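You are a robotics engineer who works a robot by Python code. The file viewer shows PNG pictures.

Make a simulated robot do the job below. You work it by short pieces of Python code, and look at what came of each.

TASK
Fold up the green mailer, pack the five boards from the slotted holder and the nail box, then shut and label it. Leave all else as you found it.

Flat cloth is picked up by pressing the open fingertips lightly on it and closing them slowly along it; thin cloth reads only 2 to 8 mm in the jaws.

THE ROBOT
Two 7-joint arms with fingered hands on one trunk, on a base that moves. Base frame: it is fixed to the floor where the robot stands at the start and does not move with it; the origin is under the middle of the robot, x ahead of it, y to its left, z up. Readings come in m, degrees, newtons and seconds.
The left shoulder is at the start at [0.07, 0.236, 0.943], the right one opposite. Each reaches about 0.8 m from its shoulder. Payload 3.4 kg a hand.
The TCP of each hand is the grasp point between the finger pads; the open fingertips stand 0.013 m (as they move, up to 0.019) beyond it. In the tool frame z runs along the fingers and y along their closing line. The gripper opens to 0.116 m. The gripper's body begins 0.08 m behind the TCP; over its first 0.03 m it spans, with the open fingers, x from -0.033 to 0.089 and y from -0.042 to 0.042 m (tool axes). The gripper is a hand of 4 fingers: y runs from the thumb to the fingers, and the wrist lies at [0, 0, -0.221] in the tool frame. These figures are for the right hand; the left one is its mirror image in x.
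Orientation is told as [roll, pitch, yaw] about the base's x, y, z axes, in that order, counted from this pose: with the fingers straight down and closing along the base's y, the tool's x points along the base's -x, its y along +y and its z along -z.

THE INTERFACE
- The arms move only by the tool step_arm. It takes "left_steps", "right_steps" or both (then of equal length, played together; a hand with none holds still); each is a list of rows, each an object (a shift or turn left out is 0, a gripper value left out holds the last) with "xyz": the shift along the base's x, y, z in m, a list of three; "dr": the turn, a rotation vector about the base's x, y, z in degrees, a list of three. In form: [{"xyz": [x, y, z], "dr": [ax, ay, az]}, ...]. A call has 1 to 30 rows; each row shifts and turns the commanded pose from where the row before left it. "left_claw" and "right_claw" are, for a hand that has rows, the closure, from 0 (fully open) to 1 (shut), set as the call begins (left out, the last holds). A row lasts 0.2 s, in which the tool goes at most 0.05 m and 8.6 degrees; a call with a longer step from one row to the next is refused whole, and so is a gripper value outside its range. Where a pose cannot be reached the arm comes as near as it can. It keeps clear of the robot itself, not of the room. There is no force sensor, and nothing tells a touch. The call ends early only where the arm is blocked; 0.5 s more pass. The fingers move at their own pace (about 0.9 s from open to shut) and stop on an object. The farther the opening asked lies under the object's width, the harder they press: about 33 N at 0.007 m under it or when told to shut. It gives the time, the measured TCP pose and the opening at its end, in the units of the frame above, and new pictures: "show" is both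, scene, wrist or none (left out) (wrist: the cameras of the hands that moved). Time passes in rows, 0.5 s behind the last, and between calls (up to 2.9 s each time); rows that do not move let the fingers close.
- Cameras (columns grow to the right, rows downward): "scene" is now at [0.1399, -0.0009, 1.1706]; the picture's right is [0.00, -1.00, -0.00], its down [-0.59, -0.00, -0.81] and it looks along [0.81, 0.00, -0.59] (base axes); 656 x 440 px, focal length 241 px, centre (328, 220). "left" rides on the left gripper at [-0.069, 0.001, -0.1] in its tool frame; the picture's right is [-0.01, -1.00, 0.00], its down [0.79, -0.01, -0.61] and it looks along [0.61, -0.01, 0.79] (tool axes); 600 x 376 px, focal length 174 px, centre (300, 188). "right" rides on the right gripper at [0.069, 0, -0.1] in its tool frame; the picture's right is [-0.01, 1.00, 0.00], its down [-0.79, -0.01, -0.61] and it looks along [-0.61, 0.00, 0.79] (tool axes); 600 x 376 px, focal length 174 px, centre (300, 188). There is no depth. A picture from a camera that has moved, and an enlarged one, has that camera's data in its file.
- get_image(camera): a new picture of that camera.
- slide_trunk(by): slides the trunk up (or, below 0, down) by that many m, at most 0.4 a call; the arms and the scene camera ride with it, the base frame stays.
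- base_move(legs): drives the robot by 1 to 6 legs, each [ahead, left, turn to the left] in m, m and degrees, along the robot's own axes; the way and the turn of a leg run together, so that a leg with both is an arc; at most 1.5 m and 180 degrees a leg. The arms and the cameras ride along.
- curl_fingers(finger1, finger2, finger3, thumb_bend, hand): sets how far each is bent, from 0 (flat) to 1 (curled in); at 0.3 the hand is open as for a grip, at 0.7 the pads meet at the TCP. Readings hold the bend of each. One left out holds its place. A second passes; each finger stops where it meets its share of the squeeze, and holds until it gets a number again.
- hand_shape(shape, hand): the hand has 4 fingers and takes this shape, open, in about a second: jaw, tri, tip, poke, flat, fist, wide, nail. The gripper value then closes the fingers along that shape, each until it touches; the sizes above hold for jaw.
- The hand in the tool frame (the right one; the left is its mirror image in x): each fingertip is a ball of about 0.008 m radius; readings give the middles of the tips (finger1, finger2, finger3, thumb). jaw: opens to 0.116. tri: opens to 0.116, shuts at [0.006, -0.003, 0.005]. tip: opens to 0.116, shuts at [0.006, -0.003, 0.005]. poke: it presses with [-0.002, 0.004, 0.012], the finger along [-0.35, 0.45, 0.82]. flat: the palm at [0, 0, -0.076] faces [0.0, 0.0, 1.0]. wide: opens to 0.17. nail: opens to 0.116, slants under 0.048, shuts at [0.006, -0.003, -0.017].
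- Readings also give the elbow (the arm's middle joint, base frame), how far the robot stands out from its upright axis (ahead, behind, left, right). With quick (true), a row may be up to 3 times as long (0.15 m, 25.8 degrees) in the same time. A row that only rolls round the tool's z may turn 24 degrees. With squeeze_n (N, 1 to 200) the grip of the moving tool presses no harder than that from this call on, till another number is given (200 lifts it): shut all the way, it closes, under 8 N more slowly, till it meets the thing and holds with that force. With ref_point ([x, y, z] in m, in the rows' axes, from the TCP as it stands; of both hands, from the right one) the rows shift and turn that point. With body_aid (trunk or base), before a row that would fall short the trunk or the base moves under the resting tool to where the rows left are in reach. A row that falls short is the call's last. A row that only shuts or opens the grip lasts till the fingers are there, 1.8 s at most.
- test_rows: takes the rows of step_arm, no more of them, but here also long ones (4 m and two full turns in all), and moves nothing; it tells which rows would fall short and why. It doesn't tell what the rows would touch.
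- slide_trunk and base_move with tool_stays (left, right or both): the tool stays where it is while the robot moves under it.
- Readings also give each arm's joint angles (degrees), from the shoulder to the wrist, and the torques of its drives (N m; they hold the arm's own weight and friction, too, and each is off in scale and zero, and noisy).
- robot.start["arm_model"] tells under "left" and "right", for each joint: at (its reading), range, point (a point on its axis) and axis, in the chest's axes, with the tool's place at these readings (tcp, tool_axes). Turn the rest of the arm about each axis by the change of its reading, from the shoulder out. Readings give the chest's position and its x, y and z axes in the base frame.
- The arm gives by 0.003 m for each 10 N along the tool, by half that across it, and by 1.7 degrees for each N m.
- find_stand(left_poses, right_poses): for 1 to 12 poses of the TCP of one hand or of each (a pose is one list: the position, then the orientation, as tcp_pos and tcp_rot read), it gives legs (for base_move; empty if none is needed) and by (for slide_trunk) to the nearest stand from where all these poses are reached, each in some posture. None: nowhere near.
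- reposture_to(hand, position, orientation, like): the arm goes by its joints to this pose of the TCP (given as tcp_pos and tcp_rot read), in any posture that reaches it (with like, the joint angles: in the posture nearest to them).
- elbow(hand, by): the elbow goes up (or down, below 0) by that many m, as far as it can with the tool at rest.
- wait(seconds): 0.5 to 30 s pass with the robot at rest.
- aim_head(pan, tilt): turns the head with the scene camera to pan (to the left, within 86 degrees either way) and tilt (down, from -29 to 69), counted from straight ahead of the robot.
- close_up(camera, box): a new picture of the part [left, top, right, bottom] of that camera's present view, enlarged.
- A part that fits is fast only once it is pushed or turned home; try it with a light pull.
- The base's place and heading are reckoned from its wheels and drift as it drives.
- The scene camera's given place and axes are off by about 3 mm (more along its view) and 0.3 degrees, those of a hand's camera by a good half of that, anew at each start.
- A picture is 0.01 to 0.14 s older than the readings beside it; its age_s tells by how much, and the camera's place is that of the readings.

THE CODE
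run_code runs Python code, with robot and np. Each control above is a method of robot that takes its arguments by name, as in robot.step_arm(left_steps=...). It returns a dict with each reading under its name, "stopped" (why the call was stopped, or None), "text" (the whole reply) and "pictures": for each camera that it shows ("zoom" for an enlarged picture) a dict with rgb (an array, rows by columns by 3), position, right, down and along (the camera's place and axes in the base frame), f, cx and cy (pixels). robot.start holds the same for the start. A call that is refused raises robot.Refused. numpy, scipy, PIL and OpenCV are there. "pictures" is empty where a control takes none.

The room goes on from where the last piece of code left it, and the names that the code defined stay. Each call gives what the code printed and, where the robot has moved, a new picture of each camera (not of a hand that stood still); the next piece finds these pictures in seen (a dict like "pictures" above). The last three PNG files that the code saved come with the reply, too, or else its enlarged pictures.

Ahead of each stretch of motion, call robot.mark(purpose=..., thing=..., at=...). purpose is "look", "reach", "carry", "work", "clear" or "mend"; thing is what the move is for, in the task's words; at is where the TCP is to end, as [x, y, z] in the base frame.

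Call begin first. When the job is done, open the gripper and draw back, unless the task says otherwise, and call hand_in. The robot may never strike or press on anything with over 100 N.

Request:
begin()

```text
The code runs in /workdir/runs/start0.
time: 0.0
left_tcp_pos: [0.4081, 0.053, 0.9913]
left_tcp_rot: [0.1, 0.0, 0.0]
left_opening: 0.1158
left_shape: jaw
left_bend: [0.3, 0.3, 0.3, 0.3]
left_fingertips: [[-0.0194, 0.0655, 0.0056], [0.0196, 0.0659, 0.0052], [0.0191, -0.0656, 0.0044], [-0.0187, -0.0663, 0.0041]]
left_joint angles: [117.6, 20.3, -75.1, 84.2, -64.3, 115.2, -16.8]
left_joint torques: [13.09, 0.5, 4.85, -2.46, -0.09, -0.06, -0.09]
left_elbow: [0.3013, 0.3061, 1.0749]
right_tcp_pos: [0.3634, -0.3806, 0.9573]
right_tcp_rot: [0.0, 0.1, -0.1]
right_opening: 0.1159
right_shape: jaw
right_bend: [0.3, 0.3, 0.3, 0.3]
right_fingertips: [[0.019, 0.0661, 0.0056], [-0.0187, 0.0662, 0.0046], [-0.0191, -0.0659, 0.0046], [0.019, -0.0666, 0.0052]]
right_joint angles: [8.9, 127.6, 10.7, 103.9, -48.4, 98.3, 107.7]
right_joint torques: [4.98, 7.21, 4.61, -3.69, 0.01, -0.02, 0.0]
right_elbow: [0.0715, -0.4491, 1.1181]
trunk travel left (down, up): [-0.45, 0.49]
robot x, y, heading: [0.0012, 0.0038, -0.1]
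stands out: [0.503, 0.263, 0.374, 0.524]
chest position: [0.0019, -0.0007, 0.9433]
chest axes: [[1.0, 0.0, -0.0021], [0.0, 1.0, 0.0011], [0.0021, -0.0011, 1.0]]
head pan, tilt: [0.2, 36.2]
at 0 s; pictures: scene, right, left
```

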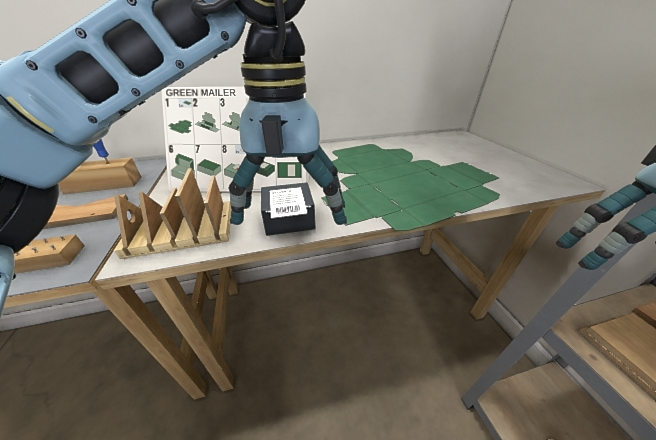

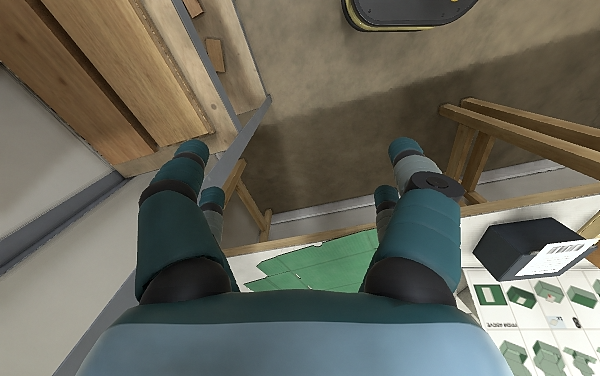

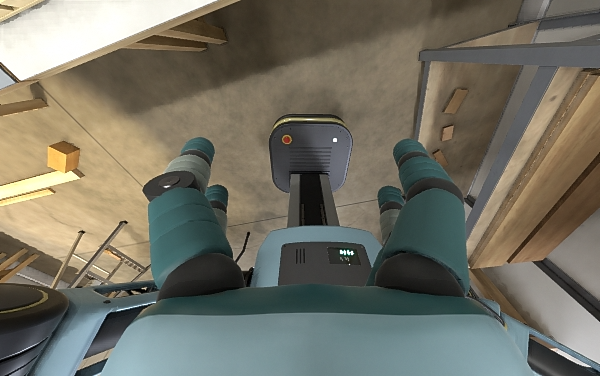

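```python
import json
from PIL import Image
print(robot.start.keys())
print(robot.start['text'] if 'text' in robot.start else '')
print(json.dumps(robot.start['arm_model'],default=lambda o:o.tolist() if hasattr(o,'tolist') else str(o)))
r=robot.close_up(camera='scene',box=[155,80,320,200])
print({k:(v if k!='rgb' else v.shape) for k,v in r['pictures']['zoom'].items()})
r=robot.close_up(camera='scene',box=[320,125,510,250])
r=robot.close_up(camera='scene',box=[100,150,330,290])
```

```text
dict_keys(['stopped', 'text', 'time', 'left_tcp_pos', 'left_tcp_rot', 'left_opening', 'left_shape', 'left_bend', 'left_fingertips', 'left_joint angles', 'left_joint torques', 'left_elbow', 'right_tcp_pos', 'right_tcp_rot', 'right_opening', 'right_shape', 'right_bend', 'right_fingertips', 'right_joint angles', 'right_joint torques', 'right_elbow', 'trunk travel left (down, up)', 'robot x, y, heading', 'stands out', 'chest position', 'chest axes', 'head pan, tilt', 'pictures', 'arm_model'])
time: 0.0
left_tcp_pos: [0.4081, 0.053, 0.9913]
left_tcp_rot: [0.1, 0.0, 0.0]
left_opening: 0.1158
left_shape: jaw
left_bend: [0.3, 0.3, 0.3, 0.3]
left_fingertips: [[-0.0194, 0.0655, 0.0056], [0.0196, 0.0659, 0.0052], [0.0191, -0.0656, 0.0044], [-0.0187, -0.0663, 0.0041]]
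left_joint angles: [117.6, 20.3, -75.1, 84.2, -64.3, 115.2, -16.8]
left_joint torques: [13.09, 0.5, 4.85, -2.46, -0.09, -0.06, -0.09]
left_elbow: [0.3013, 0.3061, 1.0749]
right_tcp_pos: [0.3634, -0.3806, 0.9573]
right_tcp_rot: [0.0, 0.1, -0.1]
right_opening: 0.1159
right_shape: jaw
right_bend: [0.3, 0.3, 0.3, 0.3]
right_fingertips: [[0.019, 0.0661, 0.0056], [-0.0187, 0.0662, 0.0046], [-0.0191, -0.0659, 0.0046], [0.019, -0.0666, 0.0052]]
right_joint angles: [8.9, 127.6, 10.7, 103.9, -48.4, 98.3, 107.7]
right_joint torques: [4.98, 7.21, 4.61, -3.69, 0.01, -0.02, 0.0]
right_elbow: [0.0715, -0.4491, 1.1181]
trunk travel left (down, up): [-0.45, 0.49]
robot x, y, heading: [0.0012, 0.0038, -0.1]
stands out: [0.503, 0.263, 0.374, 0.524]
chest position: [0.0019, -0.0007, 0.9433]
chest axes: [[1.0, 0.0, -0.0021], [0.0, 1.0, 0.0011], [0.0021, -0.0011, 1.0]]
head pan, tilt: [0.2, 36.2]
{"left": {"at": [117.62, 20.26, -75.11, 84.16, -64.34, 115.16, -16.79], "range": [[-66.0, 170.0], [-23.0, 147.0], [-147.0, 147.0], [2.0, 144.0], [-164.0, 164.0], [-115.0, 115.0], [-172.0, 172.0]], "point": [[0.068, 0.1702, 0.0001], [0.068, 0.2371, 0.0], [0.1361, 0.2655, 0.0358], [0.3001, 0.306, 0.1303], [0.3486, 0.2344, 0.1831], [0.4023, 0.0556, 0.2711], [0.4025, 0.0556, 0.2161]], "axis": [[0.0, -1.0, 0.0011], [-0.4655, 0.0009, 0.8851], [-0.8303, -0.3468, -0.4363], [0.5286, -0.2419, -0.8137], [-0.2602, 0.8662, -0.4266], [0.9572, 0.2893, 0.0036], [-0.0039, 0.0004, 1.0]], "slides": [false, false, false, false, false, false, false], "tcp": [0.4031, 0.0555, 0.0497], "tool_axes": [[-1.0, -0.0005, -0.0039], [-0.0005, 1.0, -0.0004], [0.0039, -0.0004, -1.0]]}, "right": {"at": [8.94, 127.63, 10.73, 103.93, -48.41, 98.26, 107.66], "range": [[-66.0, 170.0], [-23.0, 147.0], [-147.0, 147.0], [2.0, 144.0], [-164.0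, 164.0], [-115.0, 115.0], [-172.0, 172.0]], "point": [[0.068, -0.1682, 0.0004], [0.068, -0.2351, 0.0005], [0.0601, -0.3, 0.05], [0.0688, -0.4482, 0.1742], [0.1642, -0.4402, 0.2073], [0.3587, -0.3781, 0.2375], [0.3589, -0.3782, 0.1825]], "axis": [[0.0, -1.0, 0.0011], [-0.9875, -0.0002, -0.1575], [-0.0962, -0.7913, 0.6038], [-0.3064, 0.6007, 0.7384], [0.9423, 0.3011, 0.1461], [-0.3041, 0.9526, -0.0022], [0.003, -0.0013, -1.0]], "slides": [false, false, false, false, false, false, false], "tcp": [0.3594, -0.3784, 0.016], "tool_axes": [[-1.0, -0.0007, -0.003], [-0.0007, 1.0, -0.0013], [0.003, -0.0013, -1.0]]}}
{'position': array([ 1.3990e-01, -9.0000e-04,  1.1706e+00]), 'right': array([ 0.0039, -1.    , -0.0011]), 'down': array([-0.5921, -0.0014, -0.8059]), 'along': array([ 0.8059,  0.0038, -0.5921]), 'f': 883.2, 'cx': 659.8, 'cy': 513.3, 'age_s': 0.034, 'rgb': (440, 656, 3)}
at 0 s; pictures: 002_zoom.png, 003_zoom.png, 004_zoom.png
```

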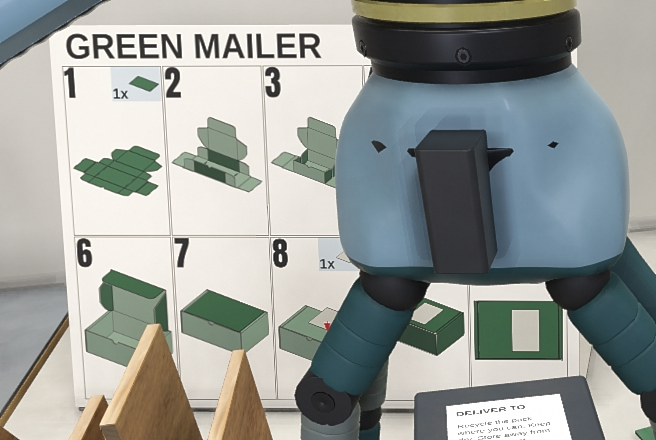

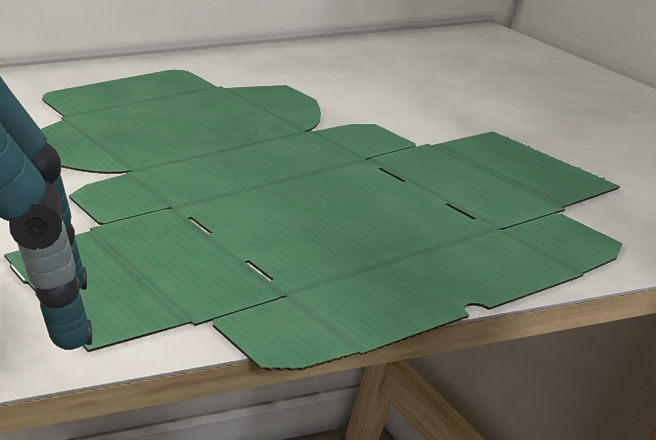

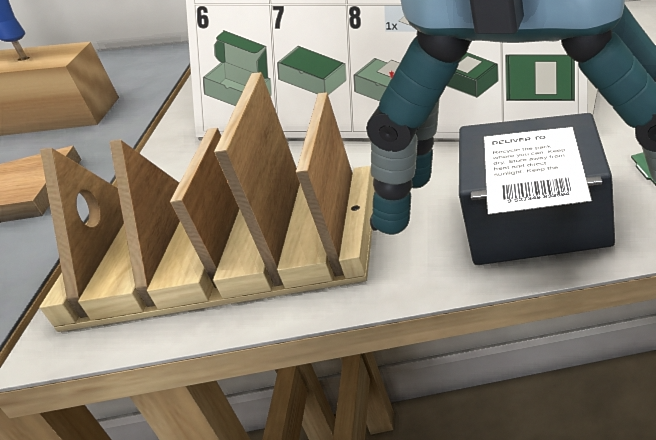

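```python
r=robot.close_up(camera='right',box=[440,200,600,376])
im=Image.fromarray(r['pictures']['zoom']['rgb']).rotate(180); im.save('a.png')
r=robot.close_up(camera='scene',box=[0,120,200,300])
Image.fromarray(r['pictures']['zoom']['rgb']).save('b.png')
r=robot.close_up(camera='scene',box=[200,110,380,240])
Image.fromarray(r['pictures']['zoom']['rgb']).save('c.png')
```

```text
at 0 s; pictures: a.png, b.png, c.png
```

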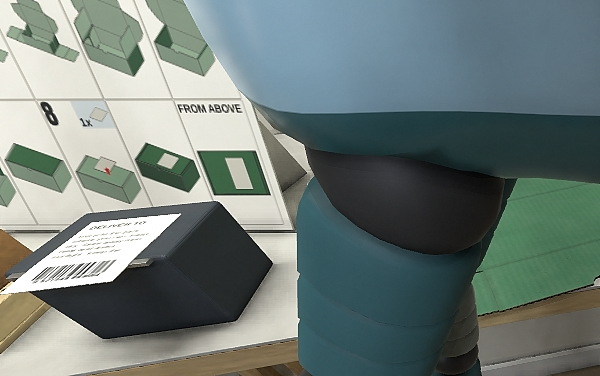

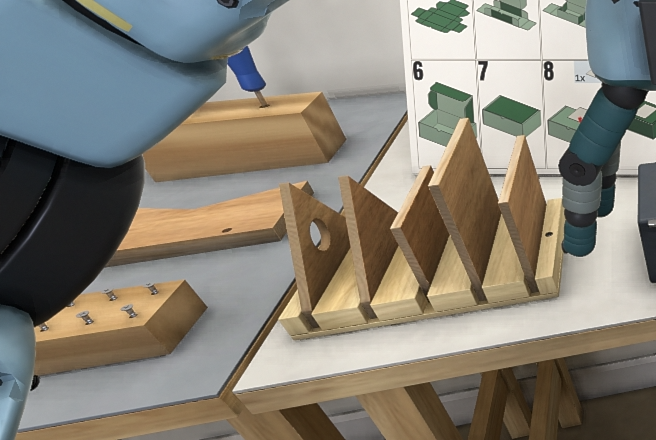

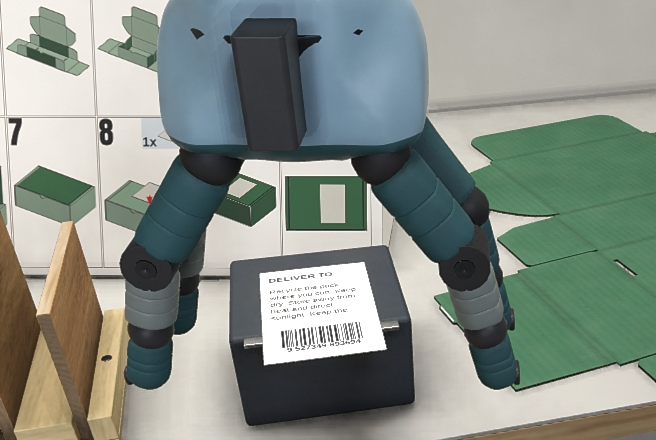

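```python
import cv2, pickle
from PIL import Image, ImageDraw
np.set_printoptions(precision=4,suppress=True)
def ray(p,u,v):
    d=np.array(p['along'])+np.array(p['right'])*(u-p['cx'])/p['f']+np.array(p['down'])*(v-p['cy'])/p['f']
    return np.array(p['position']),d/np.linalg.norm(d)
def onz(p,u,v,z):
    o,d=ray(p,u,v); return o+d*(z-o[2])/d[2]
def proj(p,X):
    X=np.array(X,float)-np.array(p['position'])
    z=X@np.array(p['along'])
    return np.stack([p['cx']+p['f']*(X@np.array(p['right']))/z,p['cy']+p['f']*(X@np.array(p['down']))/z],-1)
def tri(obs):
    A=np.zeros((3,3));b=np.zeros(3)
    for p,u,v in obs:
        o,d=ray(p,u,v);M=np.eye(3)-np.outer(d,d);A+=M;b+=M@o
    X=np.linalg.solve(A,b)
    res=[np.linalg.norm(np.cross(X-ray(p,u,v)[0],ray(p,u,v)[1])) for p,u,v in obs]
    return X,np.array(res)
def zoom(cam,box):
    return robot.close_up(camera=cam,box=[int(b) for b in box])['pictures']['zoom']
def grid(p,name,step=50,scale=2):
    im=Image.fromarray(p['rgb']).resize((p['rgb'].shape[1]*scale,p['rgb'].shape[0]*scale),Image.BICUBIC)
    d=ImageDraw.Draw(im)
    for u in range(0,p['rgb'].shape[1],step):
        d.line([(u*scale,0),(u*scale,8)],fill=(255,0,0)); d.text((u*scale+2,8),str(u),fill=(255,0,0))
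    for v in range(0,p['rgb'].shape[0],step):
        d.line([(0,v*scale),(8,v*scale)],fill=(255,0,0)); d.text((10,v*scale),str(v),fill=(255,0,0))
    for u in range(0,p['rgb'].shape[1],step):
        for v in range(0,p['rgb'].shape[0],step):
            d.ellipse([u*scale-1,v*scale-1,u*scale+1,v*scale+1],fill=(255,0,0))
    im.save(name)
S0=robot.start['pictures']
z1=zoom('scene',[230,165,340,245]); grid(z1,'a.png')
z2=zoom('right',[460,205,600,295]); grid(z2,'b.png')
z3=zoom('left',[0,0,600,376]); grid(z3,'c.png')
```

```text
at 0 s; pictures: a.png, b.png, c.png
```

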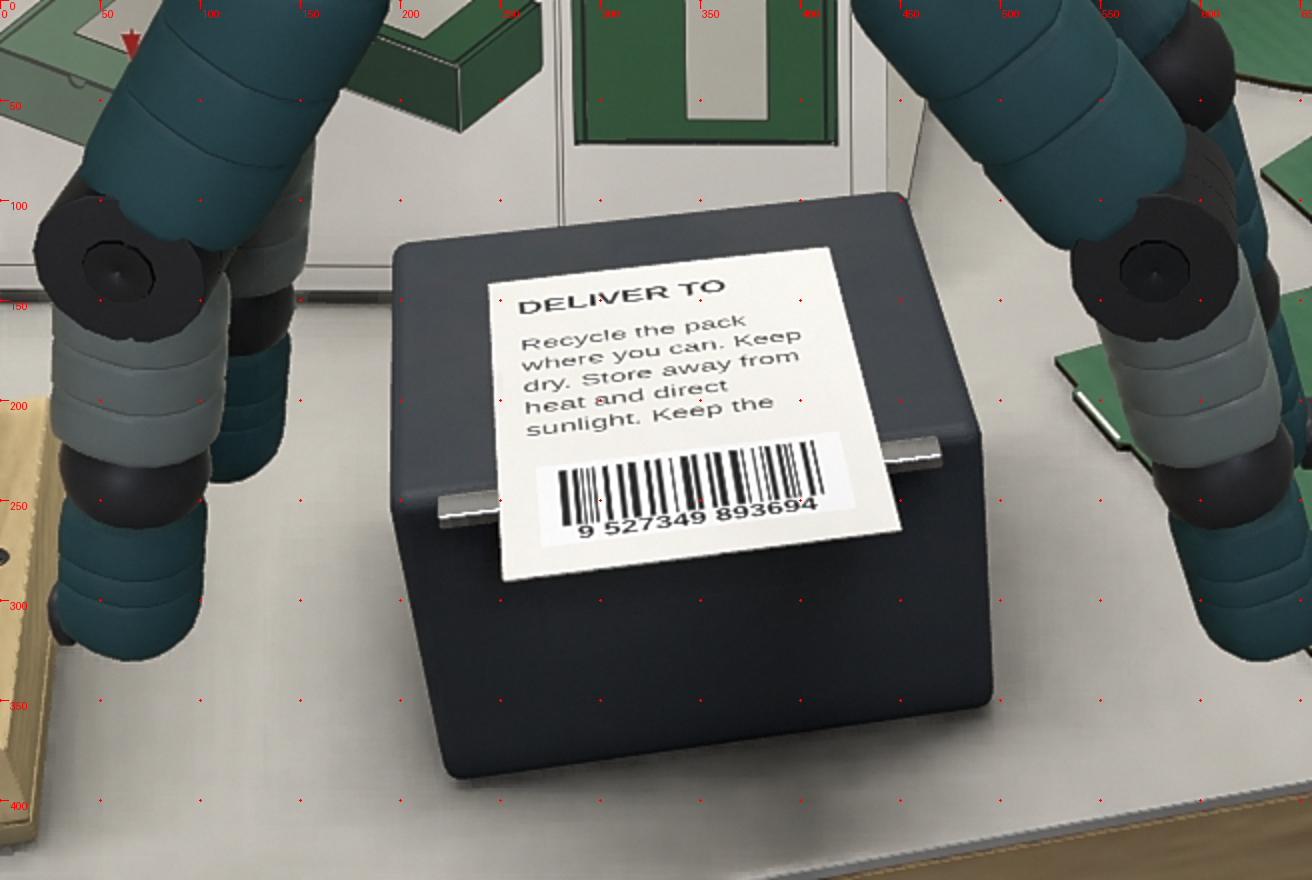

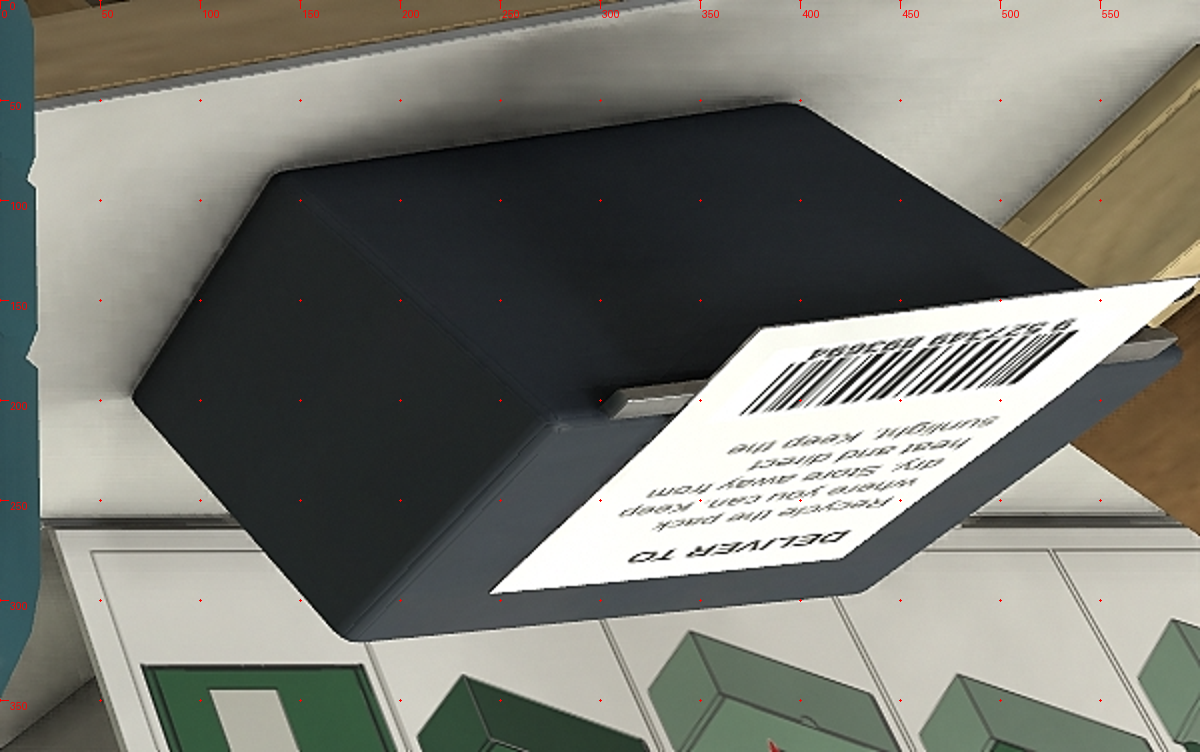

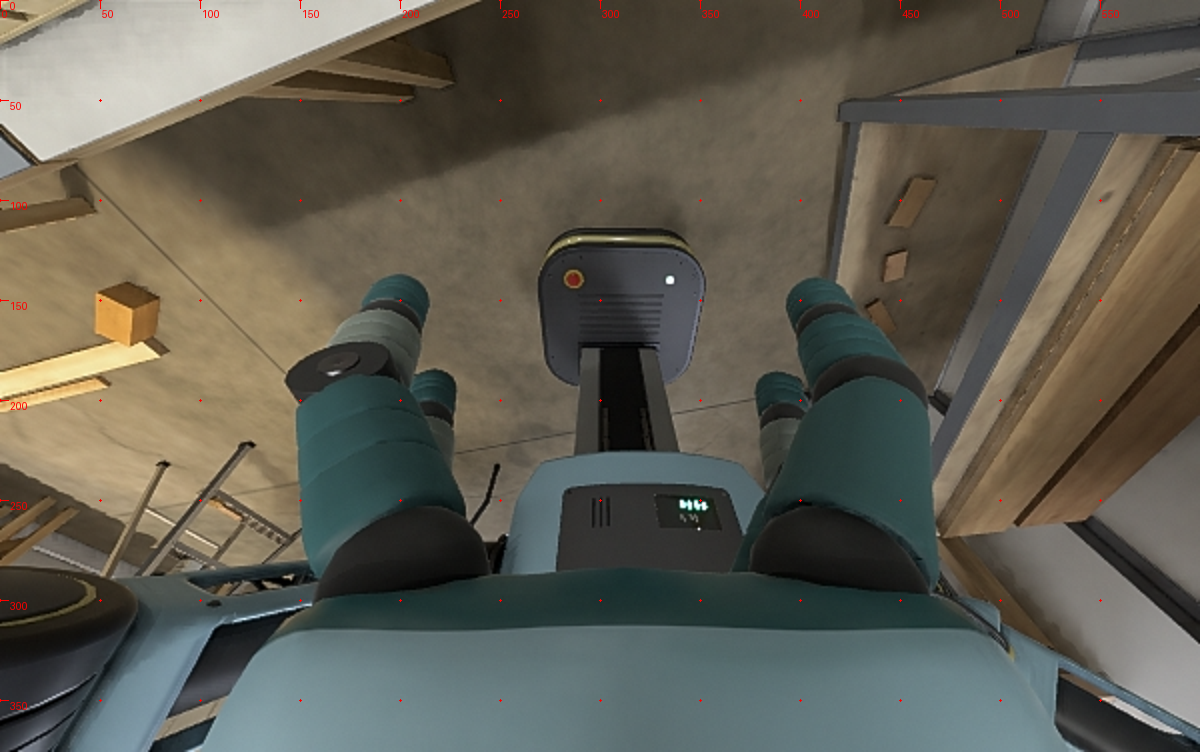

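```python
pts={'lab_near_right':((901,531),(759,328)),'lab_far_right':((829,247),(490,593)),'lab_far_left':((488,283),(846,558)),'lab_near_left':((503,581),(1203,276)),
'disp_bot_right':((990,702),(275,174)),'disp_bot_left':((452,778),(796,103))}
for k,(a,b) in pts.items():
    X,res=tri([(z1,a[0]/2,a[1]/2),(z2,b[0]/2,b[1]/2)]); print(k,X,res)
zb=zoom('scene',[320,125,510,250]); grid(zb,'a.png')
zc=zoom('right',[200,200,400,310]); grid(zc,'b.png')
grid(S0['scene'],'c.png')
```

```text
lab_near_right [0.5565 0.0448 0.88  ] [0.0016 0.0016]
lab_far_right [0.6655 0.0689 0.8817] [0.0019 0.0019]
lab_far_left [0.6483 0.142  0.882 ] [0.002 0.002]
lab_near_left [0.5396 0.1178 0.8802] [0.0017 0.0017]
disp_bot_right [0.5934 0.0316 0.8084] [0.0021 0.0021]
disp_bot_left [0.5675 0.1441 0.8084] [0.002 0.002]
at 0 s; pictures: a.png, b.png, c.png
```

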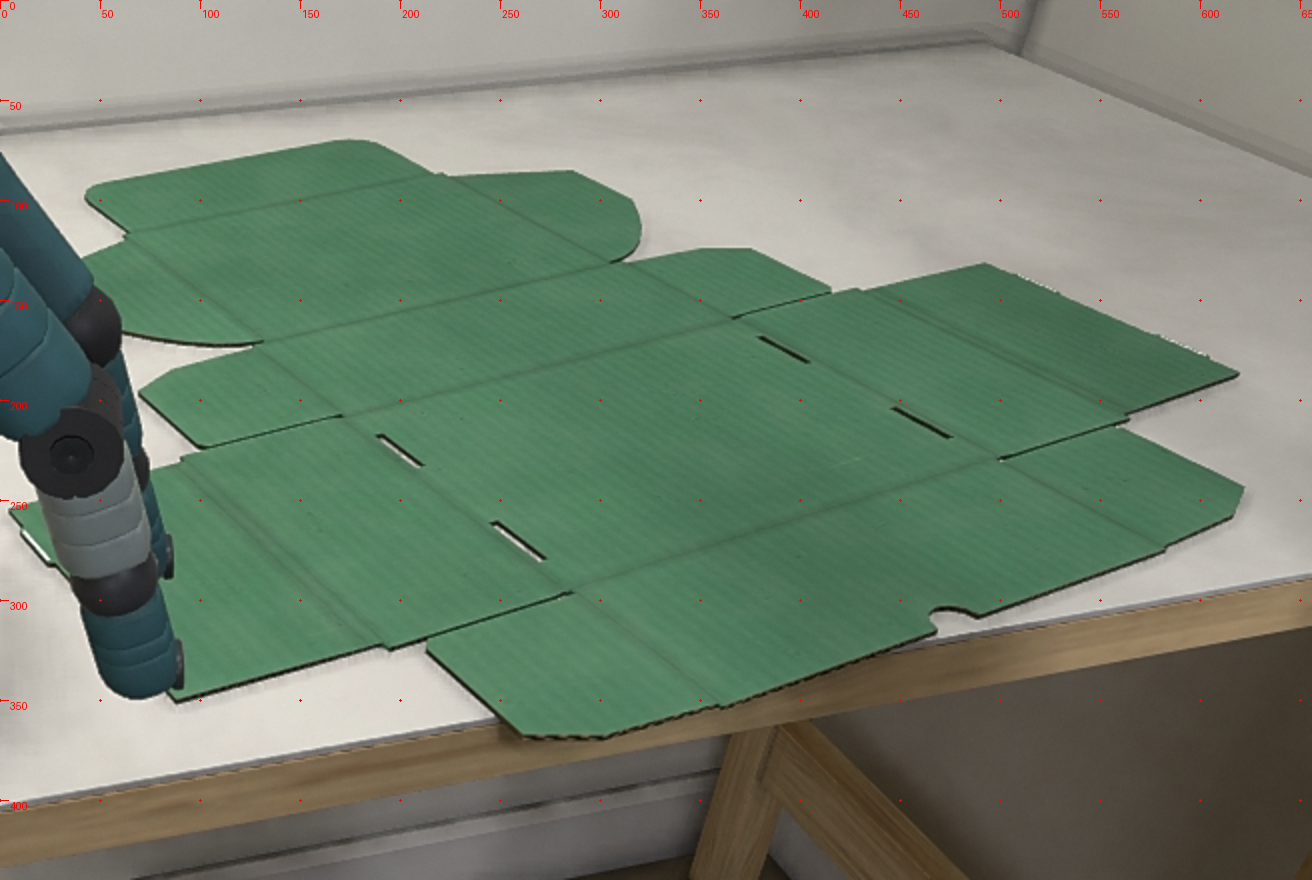

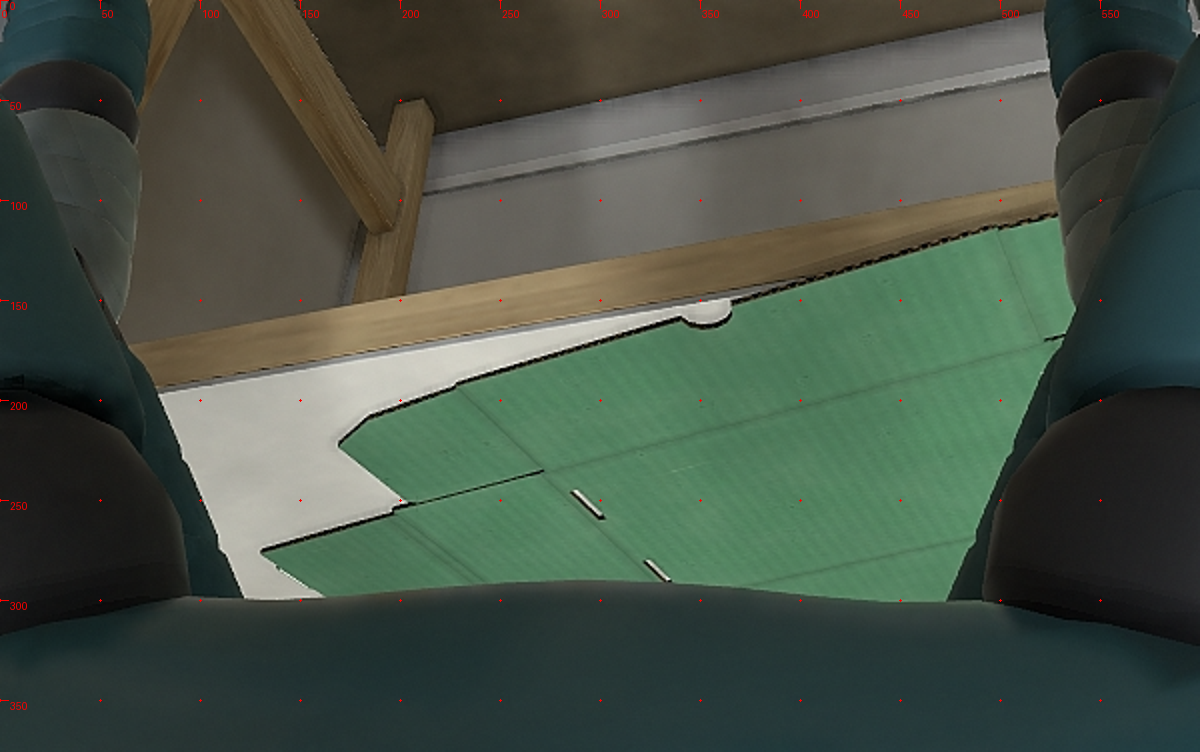

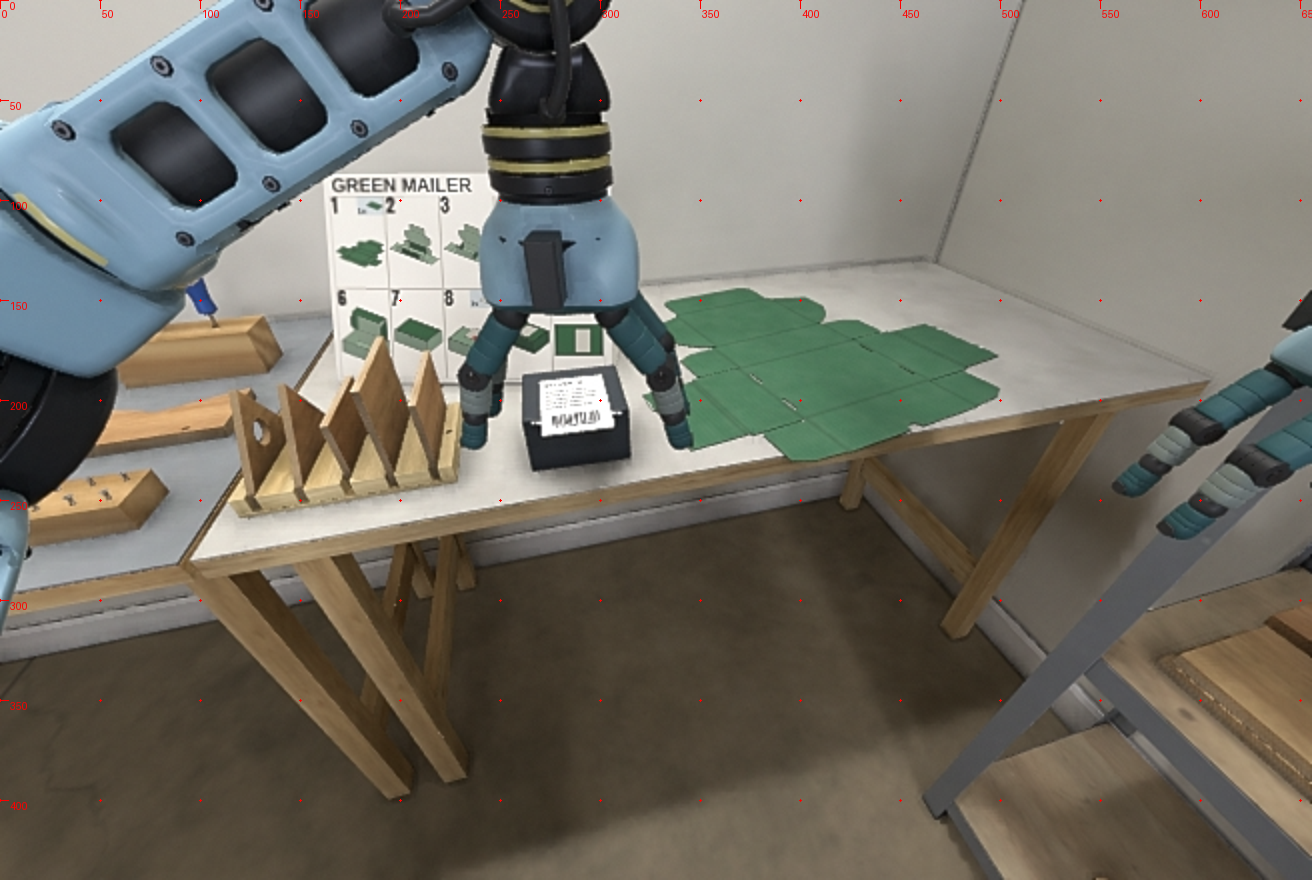

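```python
for k,(a,b) in {'FRcorner':((1000,458),(544,470)),'FLcorner':((572,592),(1044,339)),'innerR':((1239,373),(261,549)),'notchL':((934,630),(733,300))}.items():
    X,res=tri([(zb,a[0]/2,a[1]/2),(zc,b[0]/2,b[1]/2)]); print(k,X,res)
ZT=0.805
P={'FL':(572,592),'FR':(1000,458),'BL':(342,415),'BR':(733,317),'lidL':(262,341),'lidR':(612,262),'lidtopL':(127,235),'lidtopR':(443,174),'frontL':(722,705),'frontR':(1165,548),'innerRf':(1239,373),'innerRb':(985,263),'innerLf':(177,700),'innerLb':(10,510),'tuckL':(90,188),'tuckR':(360,140),'earFL':(427,640),'earFR':(1243,488)}
W={k:onz(zb,u/2,v/2,ZT+.003) for k,(u,v) in P.items()}
for k in W: print(k,W[k])
ex=W['FL']-W['FR'];print(np.linalg.norm(ex),np.degrees(np.arctan2(ex[1],ex[0])))
ex=W['BL']-W['BR'];print(np.linalg.norm(ex),np.degrees(np.arctan2(ex[1],ex[0])))
ex=W['BL']-W['FL'];print(np.linalg.norm(ex),np.degrees(np.arctan2(ex[1],ex[0])))
ex=W['BR']-W['FR'];print(np.linalg.norm(ex),np.degrees(np.arctan2(ex[1],ex[0])))
sc=S0['scene']
for k,(u,v) in {'tFL':(188,562),'tFR':(1210,381),'tBR':(935,262),'tBL':(335,330)}.items(): print(k,onz(sc,u/2,v/2,ZT))
for k,(u,v) in {'shelfleg':(935,815),'tlegR':(958,638),'tlegL':(455,780),'tlegBR':(850,508)}.items(): print(k,onz(sc,u/2,v/2,0))
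lf=S0['left']
for k,(u,v) in {'shelfleg':(830,290),'shelfleg2':(940,405),'baseFL':(545,250),'baseFR':(700,250),'cube':(125,330)}.items(): print(k,onz(lf,u/2,v/2,0))
```

```text
FRcorner [ 0.7753 -0.4081  0.8124] [0.0027 0.0027]
FLcorner [ 0.6757 -0.1987  0.8095] [0.0021 0.0021]
innerR [ 0.8569 -0.5577  0.8119] [0.0034 0.0034]
notchL [ 0.6499 -0.3281  0.8091] [0.0028 0.0028]
FL [ 0.6817 -0.2005  0.808 ]
FR [ 0.7887 -0.416   0.808 ]
BL [ 0.8285 -0.1304  0.808 ]
BR [ 0.9358 -0.3457  0.808 ]
lidL [ 0.9071 -0.101   0.808 ]
lidR [ 1.0069 -0.3025  0.808 ]
lidtopL [ 1.0452 -0.0377  0.808 ]
lidtopR [ 1.1431 -0.2349  0.808 ]
frontL [ 0.6096 -0.2361  0.808 ]
frontR [ 0.7144 -0.4493  0.808 ]
innerRf [ 0.8724 -0.569   0.808 ]
innerRb [ 1.0058 -0.5062  0.808 ]
innerLf [ 0.612  -0.0422  0.808 ]
innerLb [0.7433 0.0209 0.808 ]
tuckL [ 1.119  -0.0177  0.808 ]
tuckR [ 1.2048 -0.1928  0.808 ]
earFL [ 0.6492 -0.1381  0.808 ]
earFR [ 0.7627 -0.5084  0.808 ]
0.24056467927970898 116.3932195196629
0.24053764398124383 116.48464859065471
0.16267293691387655 25.52366596840821
0.1630563161213334 25.535319164331383
tFL [0.4398 0.4473 0.805 ]
tFR [ 0.7924 -0.8478  0.805 ]
tBR [ 1.4126 -0.7132  0.805 ]
tBL [0.9822 0.6007 0.805 ]
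shelfleg [ 0.4731 -0.5539  0.    ]
tlegR [ 0.8557 -0.7909  0.    ]
tlegL [0.5297 0.4228 0.    ]
tlegBR [ 1.3397 -0.6623  0.    ]
shelfleg [ 0.0087 -0.7177  0.    ]
shelfleg2 [-0.5003 -1.3973  0.    ]
baseFL [0.1305 0.2209 0.    ]
baseFR [ 0.1354 -0.2599  0.    ]
cube [-0.1689  1.756   0.    ]
at 0 s; pictures: none, as the robot has not moved
```

```python
rt=S0['right']
grid(rt,'a.png')
for k,(u,v) in {'shelfleg':(845,112),'l2':(832,275),'shelfleg2':(940,405)}.items(): print(k,onz(lf,u/2,v/2,0))
z=zoom('scene',[330,190,440,240]); grid(z,'b.png')
z=zoom('scene',[410,150,520,220]); grid(z,'c.png')
```

```text
shelfleg [ 0.4793 -0.56    0.    ]
l2 [ 0.0601 -0.7029  0.    ]
shelfleg2 [-0.5003 -1.3973  0.    ]
at 0 s; pictures: a.png, b.png, c.png
```

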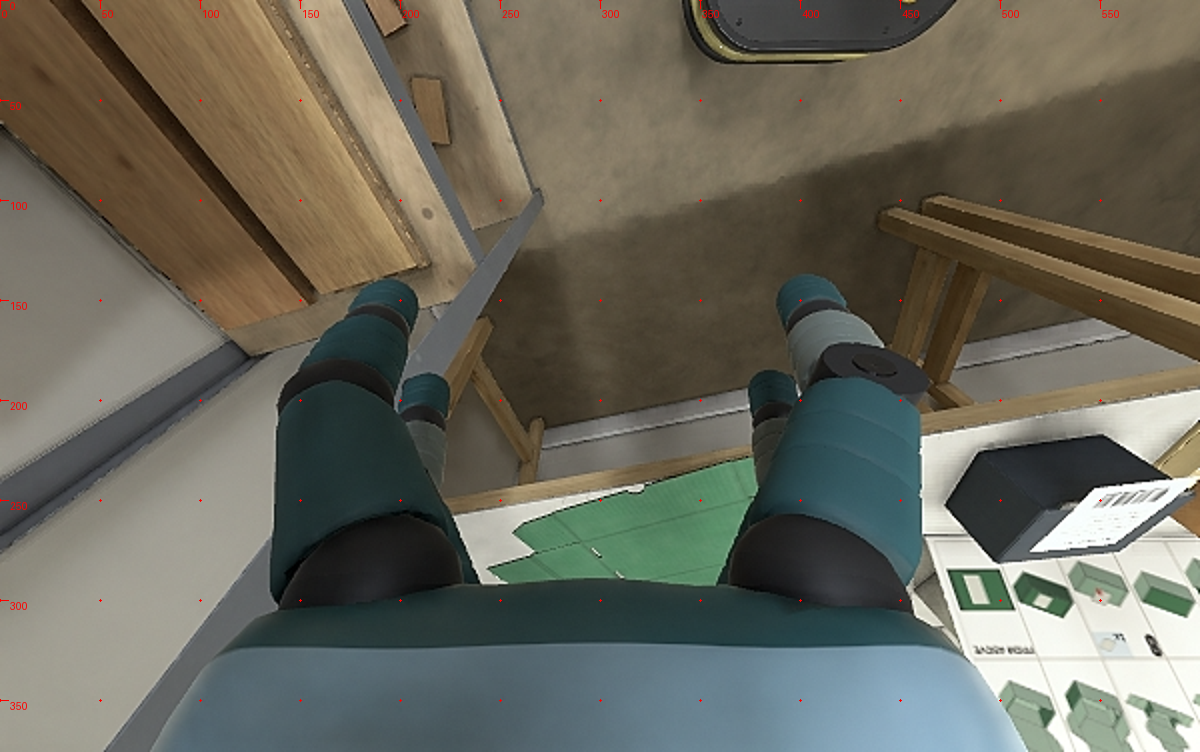

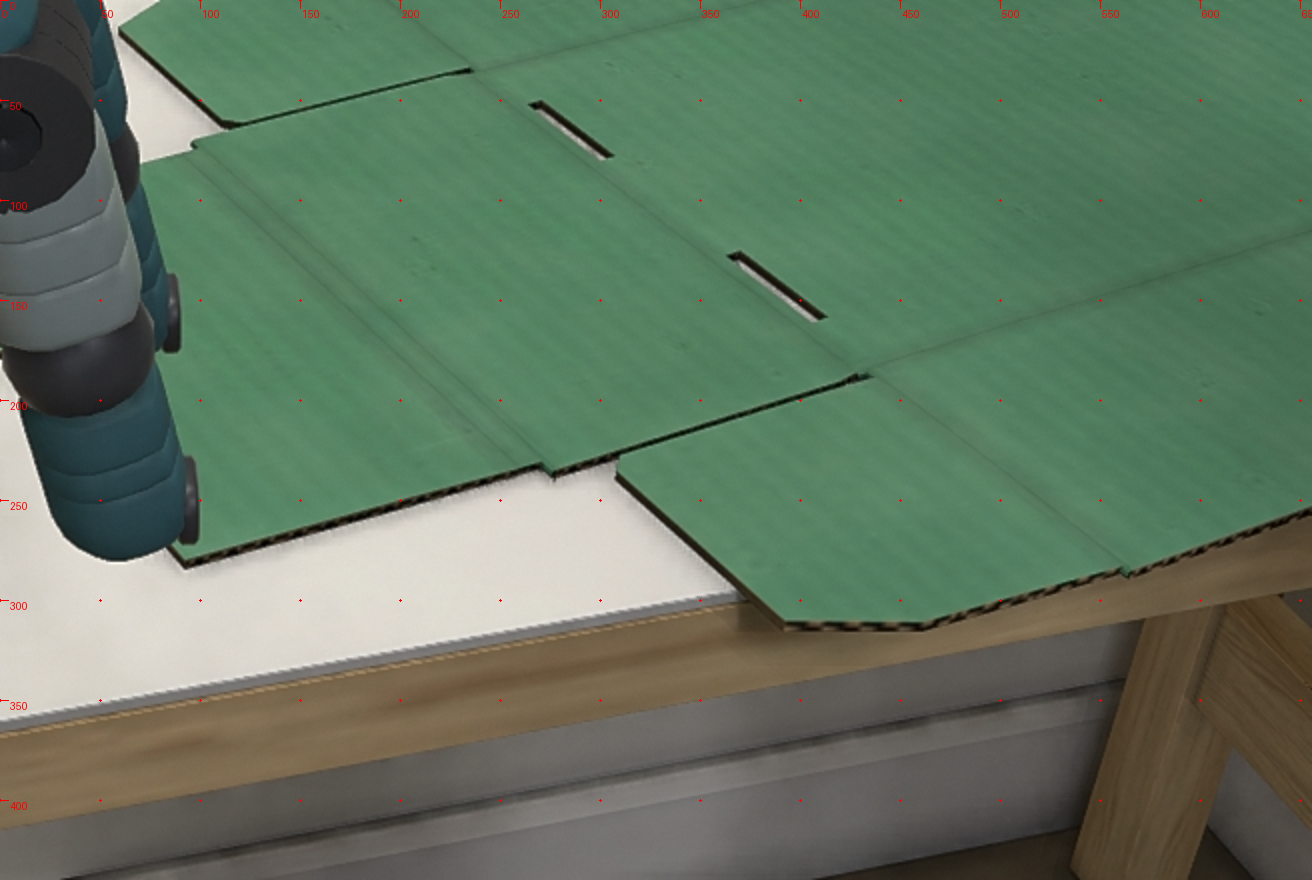

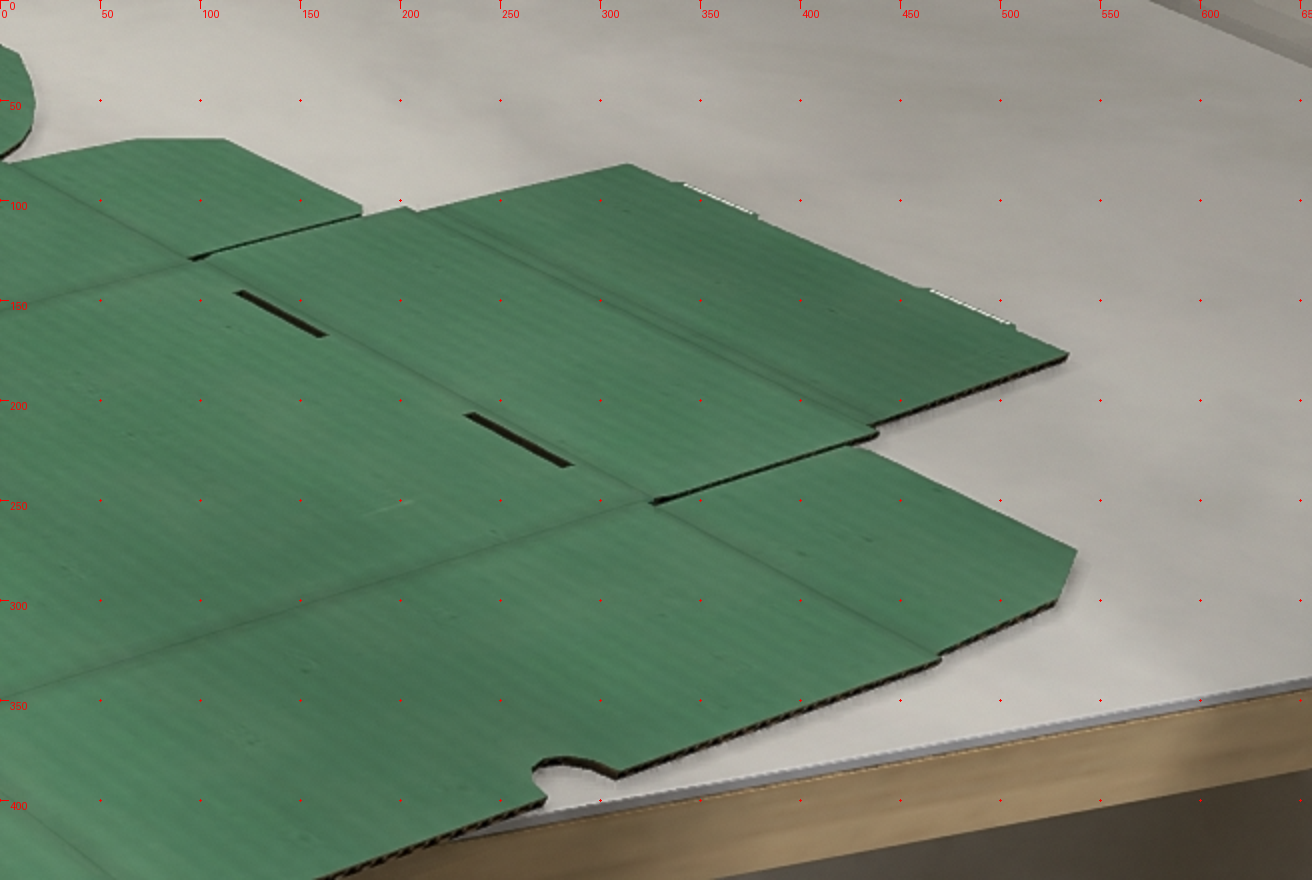

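```python
robot.mark(purpose='reach',thing='green mailer (raise the trunk to working height)',at=[0.408,0.053,1.26])
r=robot.slide_trunk(by=0.27)
print(r['text'])
```

```text
time: 3.9
left_tcp_pos: [0.4086, 0.0537, 1.2604]
left_tcp_rot: [0.2, 0.1, 0.0]
left_opening: 0.1158
left_shape: jaw
left_bend: [0.3, 0.3, 0.3, 0.3]
left_fingertips: [[-0.0194, 0.0655, 0.0056], [0.0196, 0.0659, 0.0052], [0.0191, -0.0656, 0.0044], [-0.0187, -0.0663, 0.0041]]
left_joint angles: [117.9, 20.1, -75.2, 83.8, -64.1, 115.4, -16.9]
left_joint torques: [13.55, 0.36, 5.03, -2.91, -0.03, 0.0, -0.09]
left_elbow: [0.3018, 0.3056, 1.3405]
right_tcp_pos: [0.3641, -0.3813, 1.2261]
right_tcp_rot: [0.1, 0.1, 0.0]
right_opening: 0.1159
right_shape: jaw
right_bend: [0.3, 0.3, 0.3, 0.3]
right_fingertips: [[0.019, 0.0661, 0.0056], [-0.0187, 0.0662, 0.0046], [-0.0191, -0.0659, 0.0046], [0.019, -0.0666, 0.0052]]
right_joint angles: [9.0, 127.8, 10.8, 103.6, -48.2, 98.6, 107.5]
right_joint torques: [4.54, 7.64, 4.92, -3.92, 0.09, 0.08, 0.0]
right_elbow: [0.0726, -0.4469, 1.3883]
trunk travel left (down, up): [-0.72, 0.22]
robot x, y, heading: [0.0012, 0.0038, -0.1]
stands out: [0.503, 0.263, 0.373, 0.524]
chest position: [0.0018, -0.0008, 1.2106]
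chest axes: [[1.0, 0.0, -0.0023], [0.0, 1.0, 0.0012], [0.0023, -0.0012, 1.0]]
head pan, tilt: [0.2, 36.2]
at 4 s; pictures: scene, right, left
```

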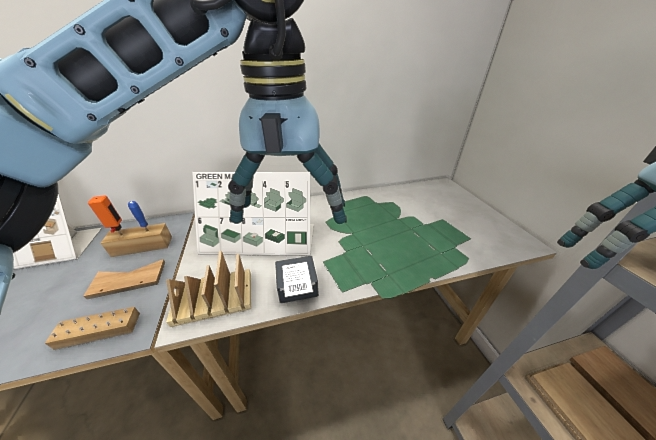

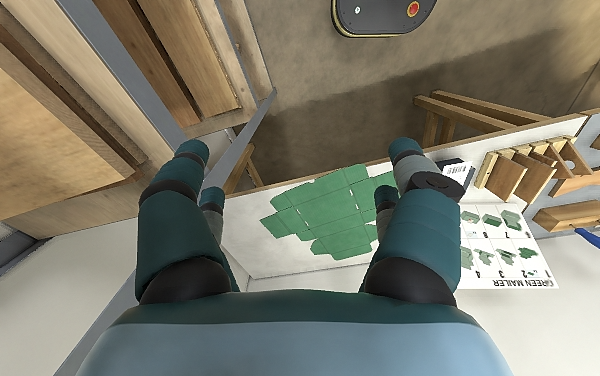

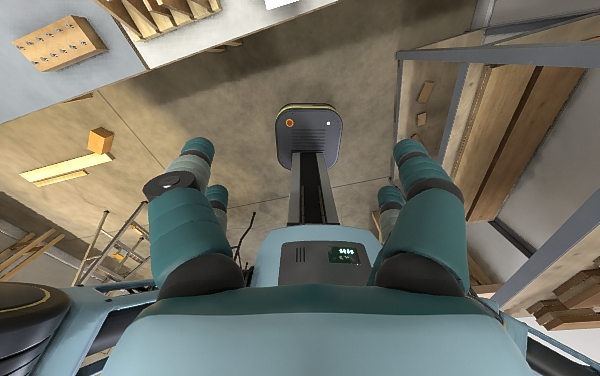

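```python
S1=dict(seen)
z=zoom('scene',[185,168,320,258]); grid(z,'a.png'); zs1=z
z=zoom('right',[440,190,570,300]); Image.fromarray(z['rgb']).rotate(180).resize((1200,752),Image.BICUBIC).save('b.png')
z=zoom('scene',[150,235,330,355]); grid(z,'c.png'); zh1=z
```

```text
at 4 s; pictures: a.png, b.png, c.png
```

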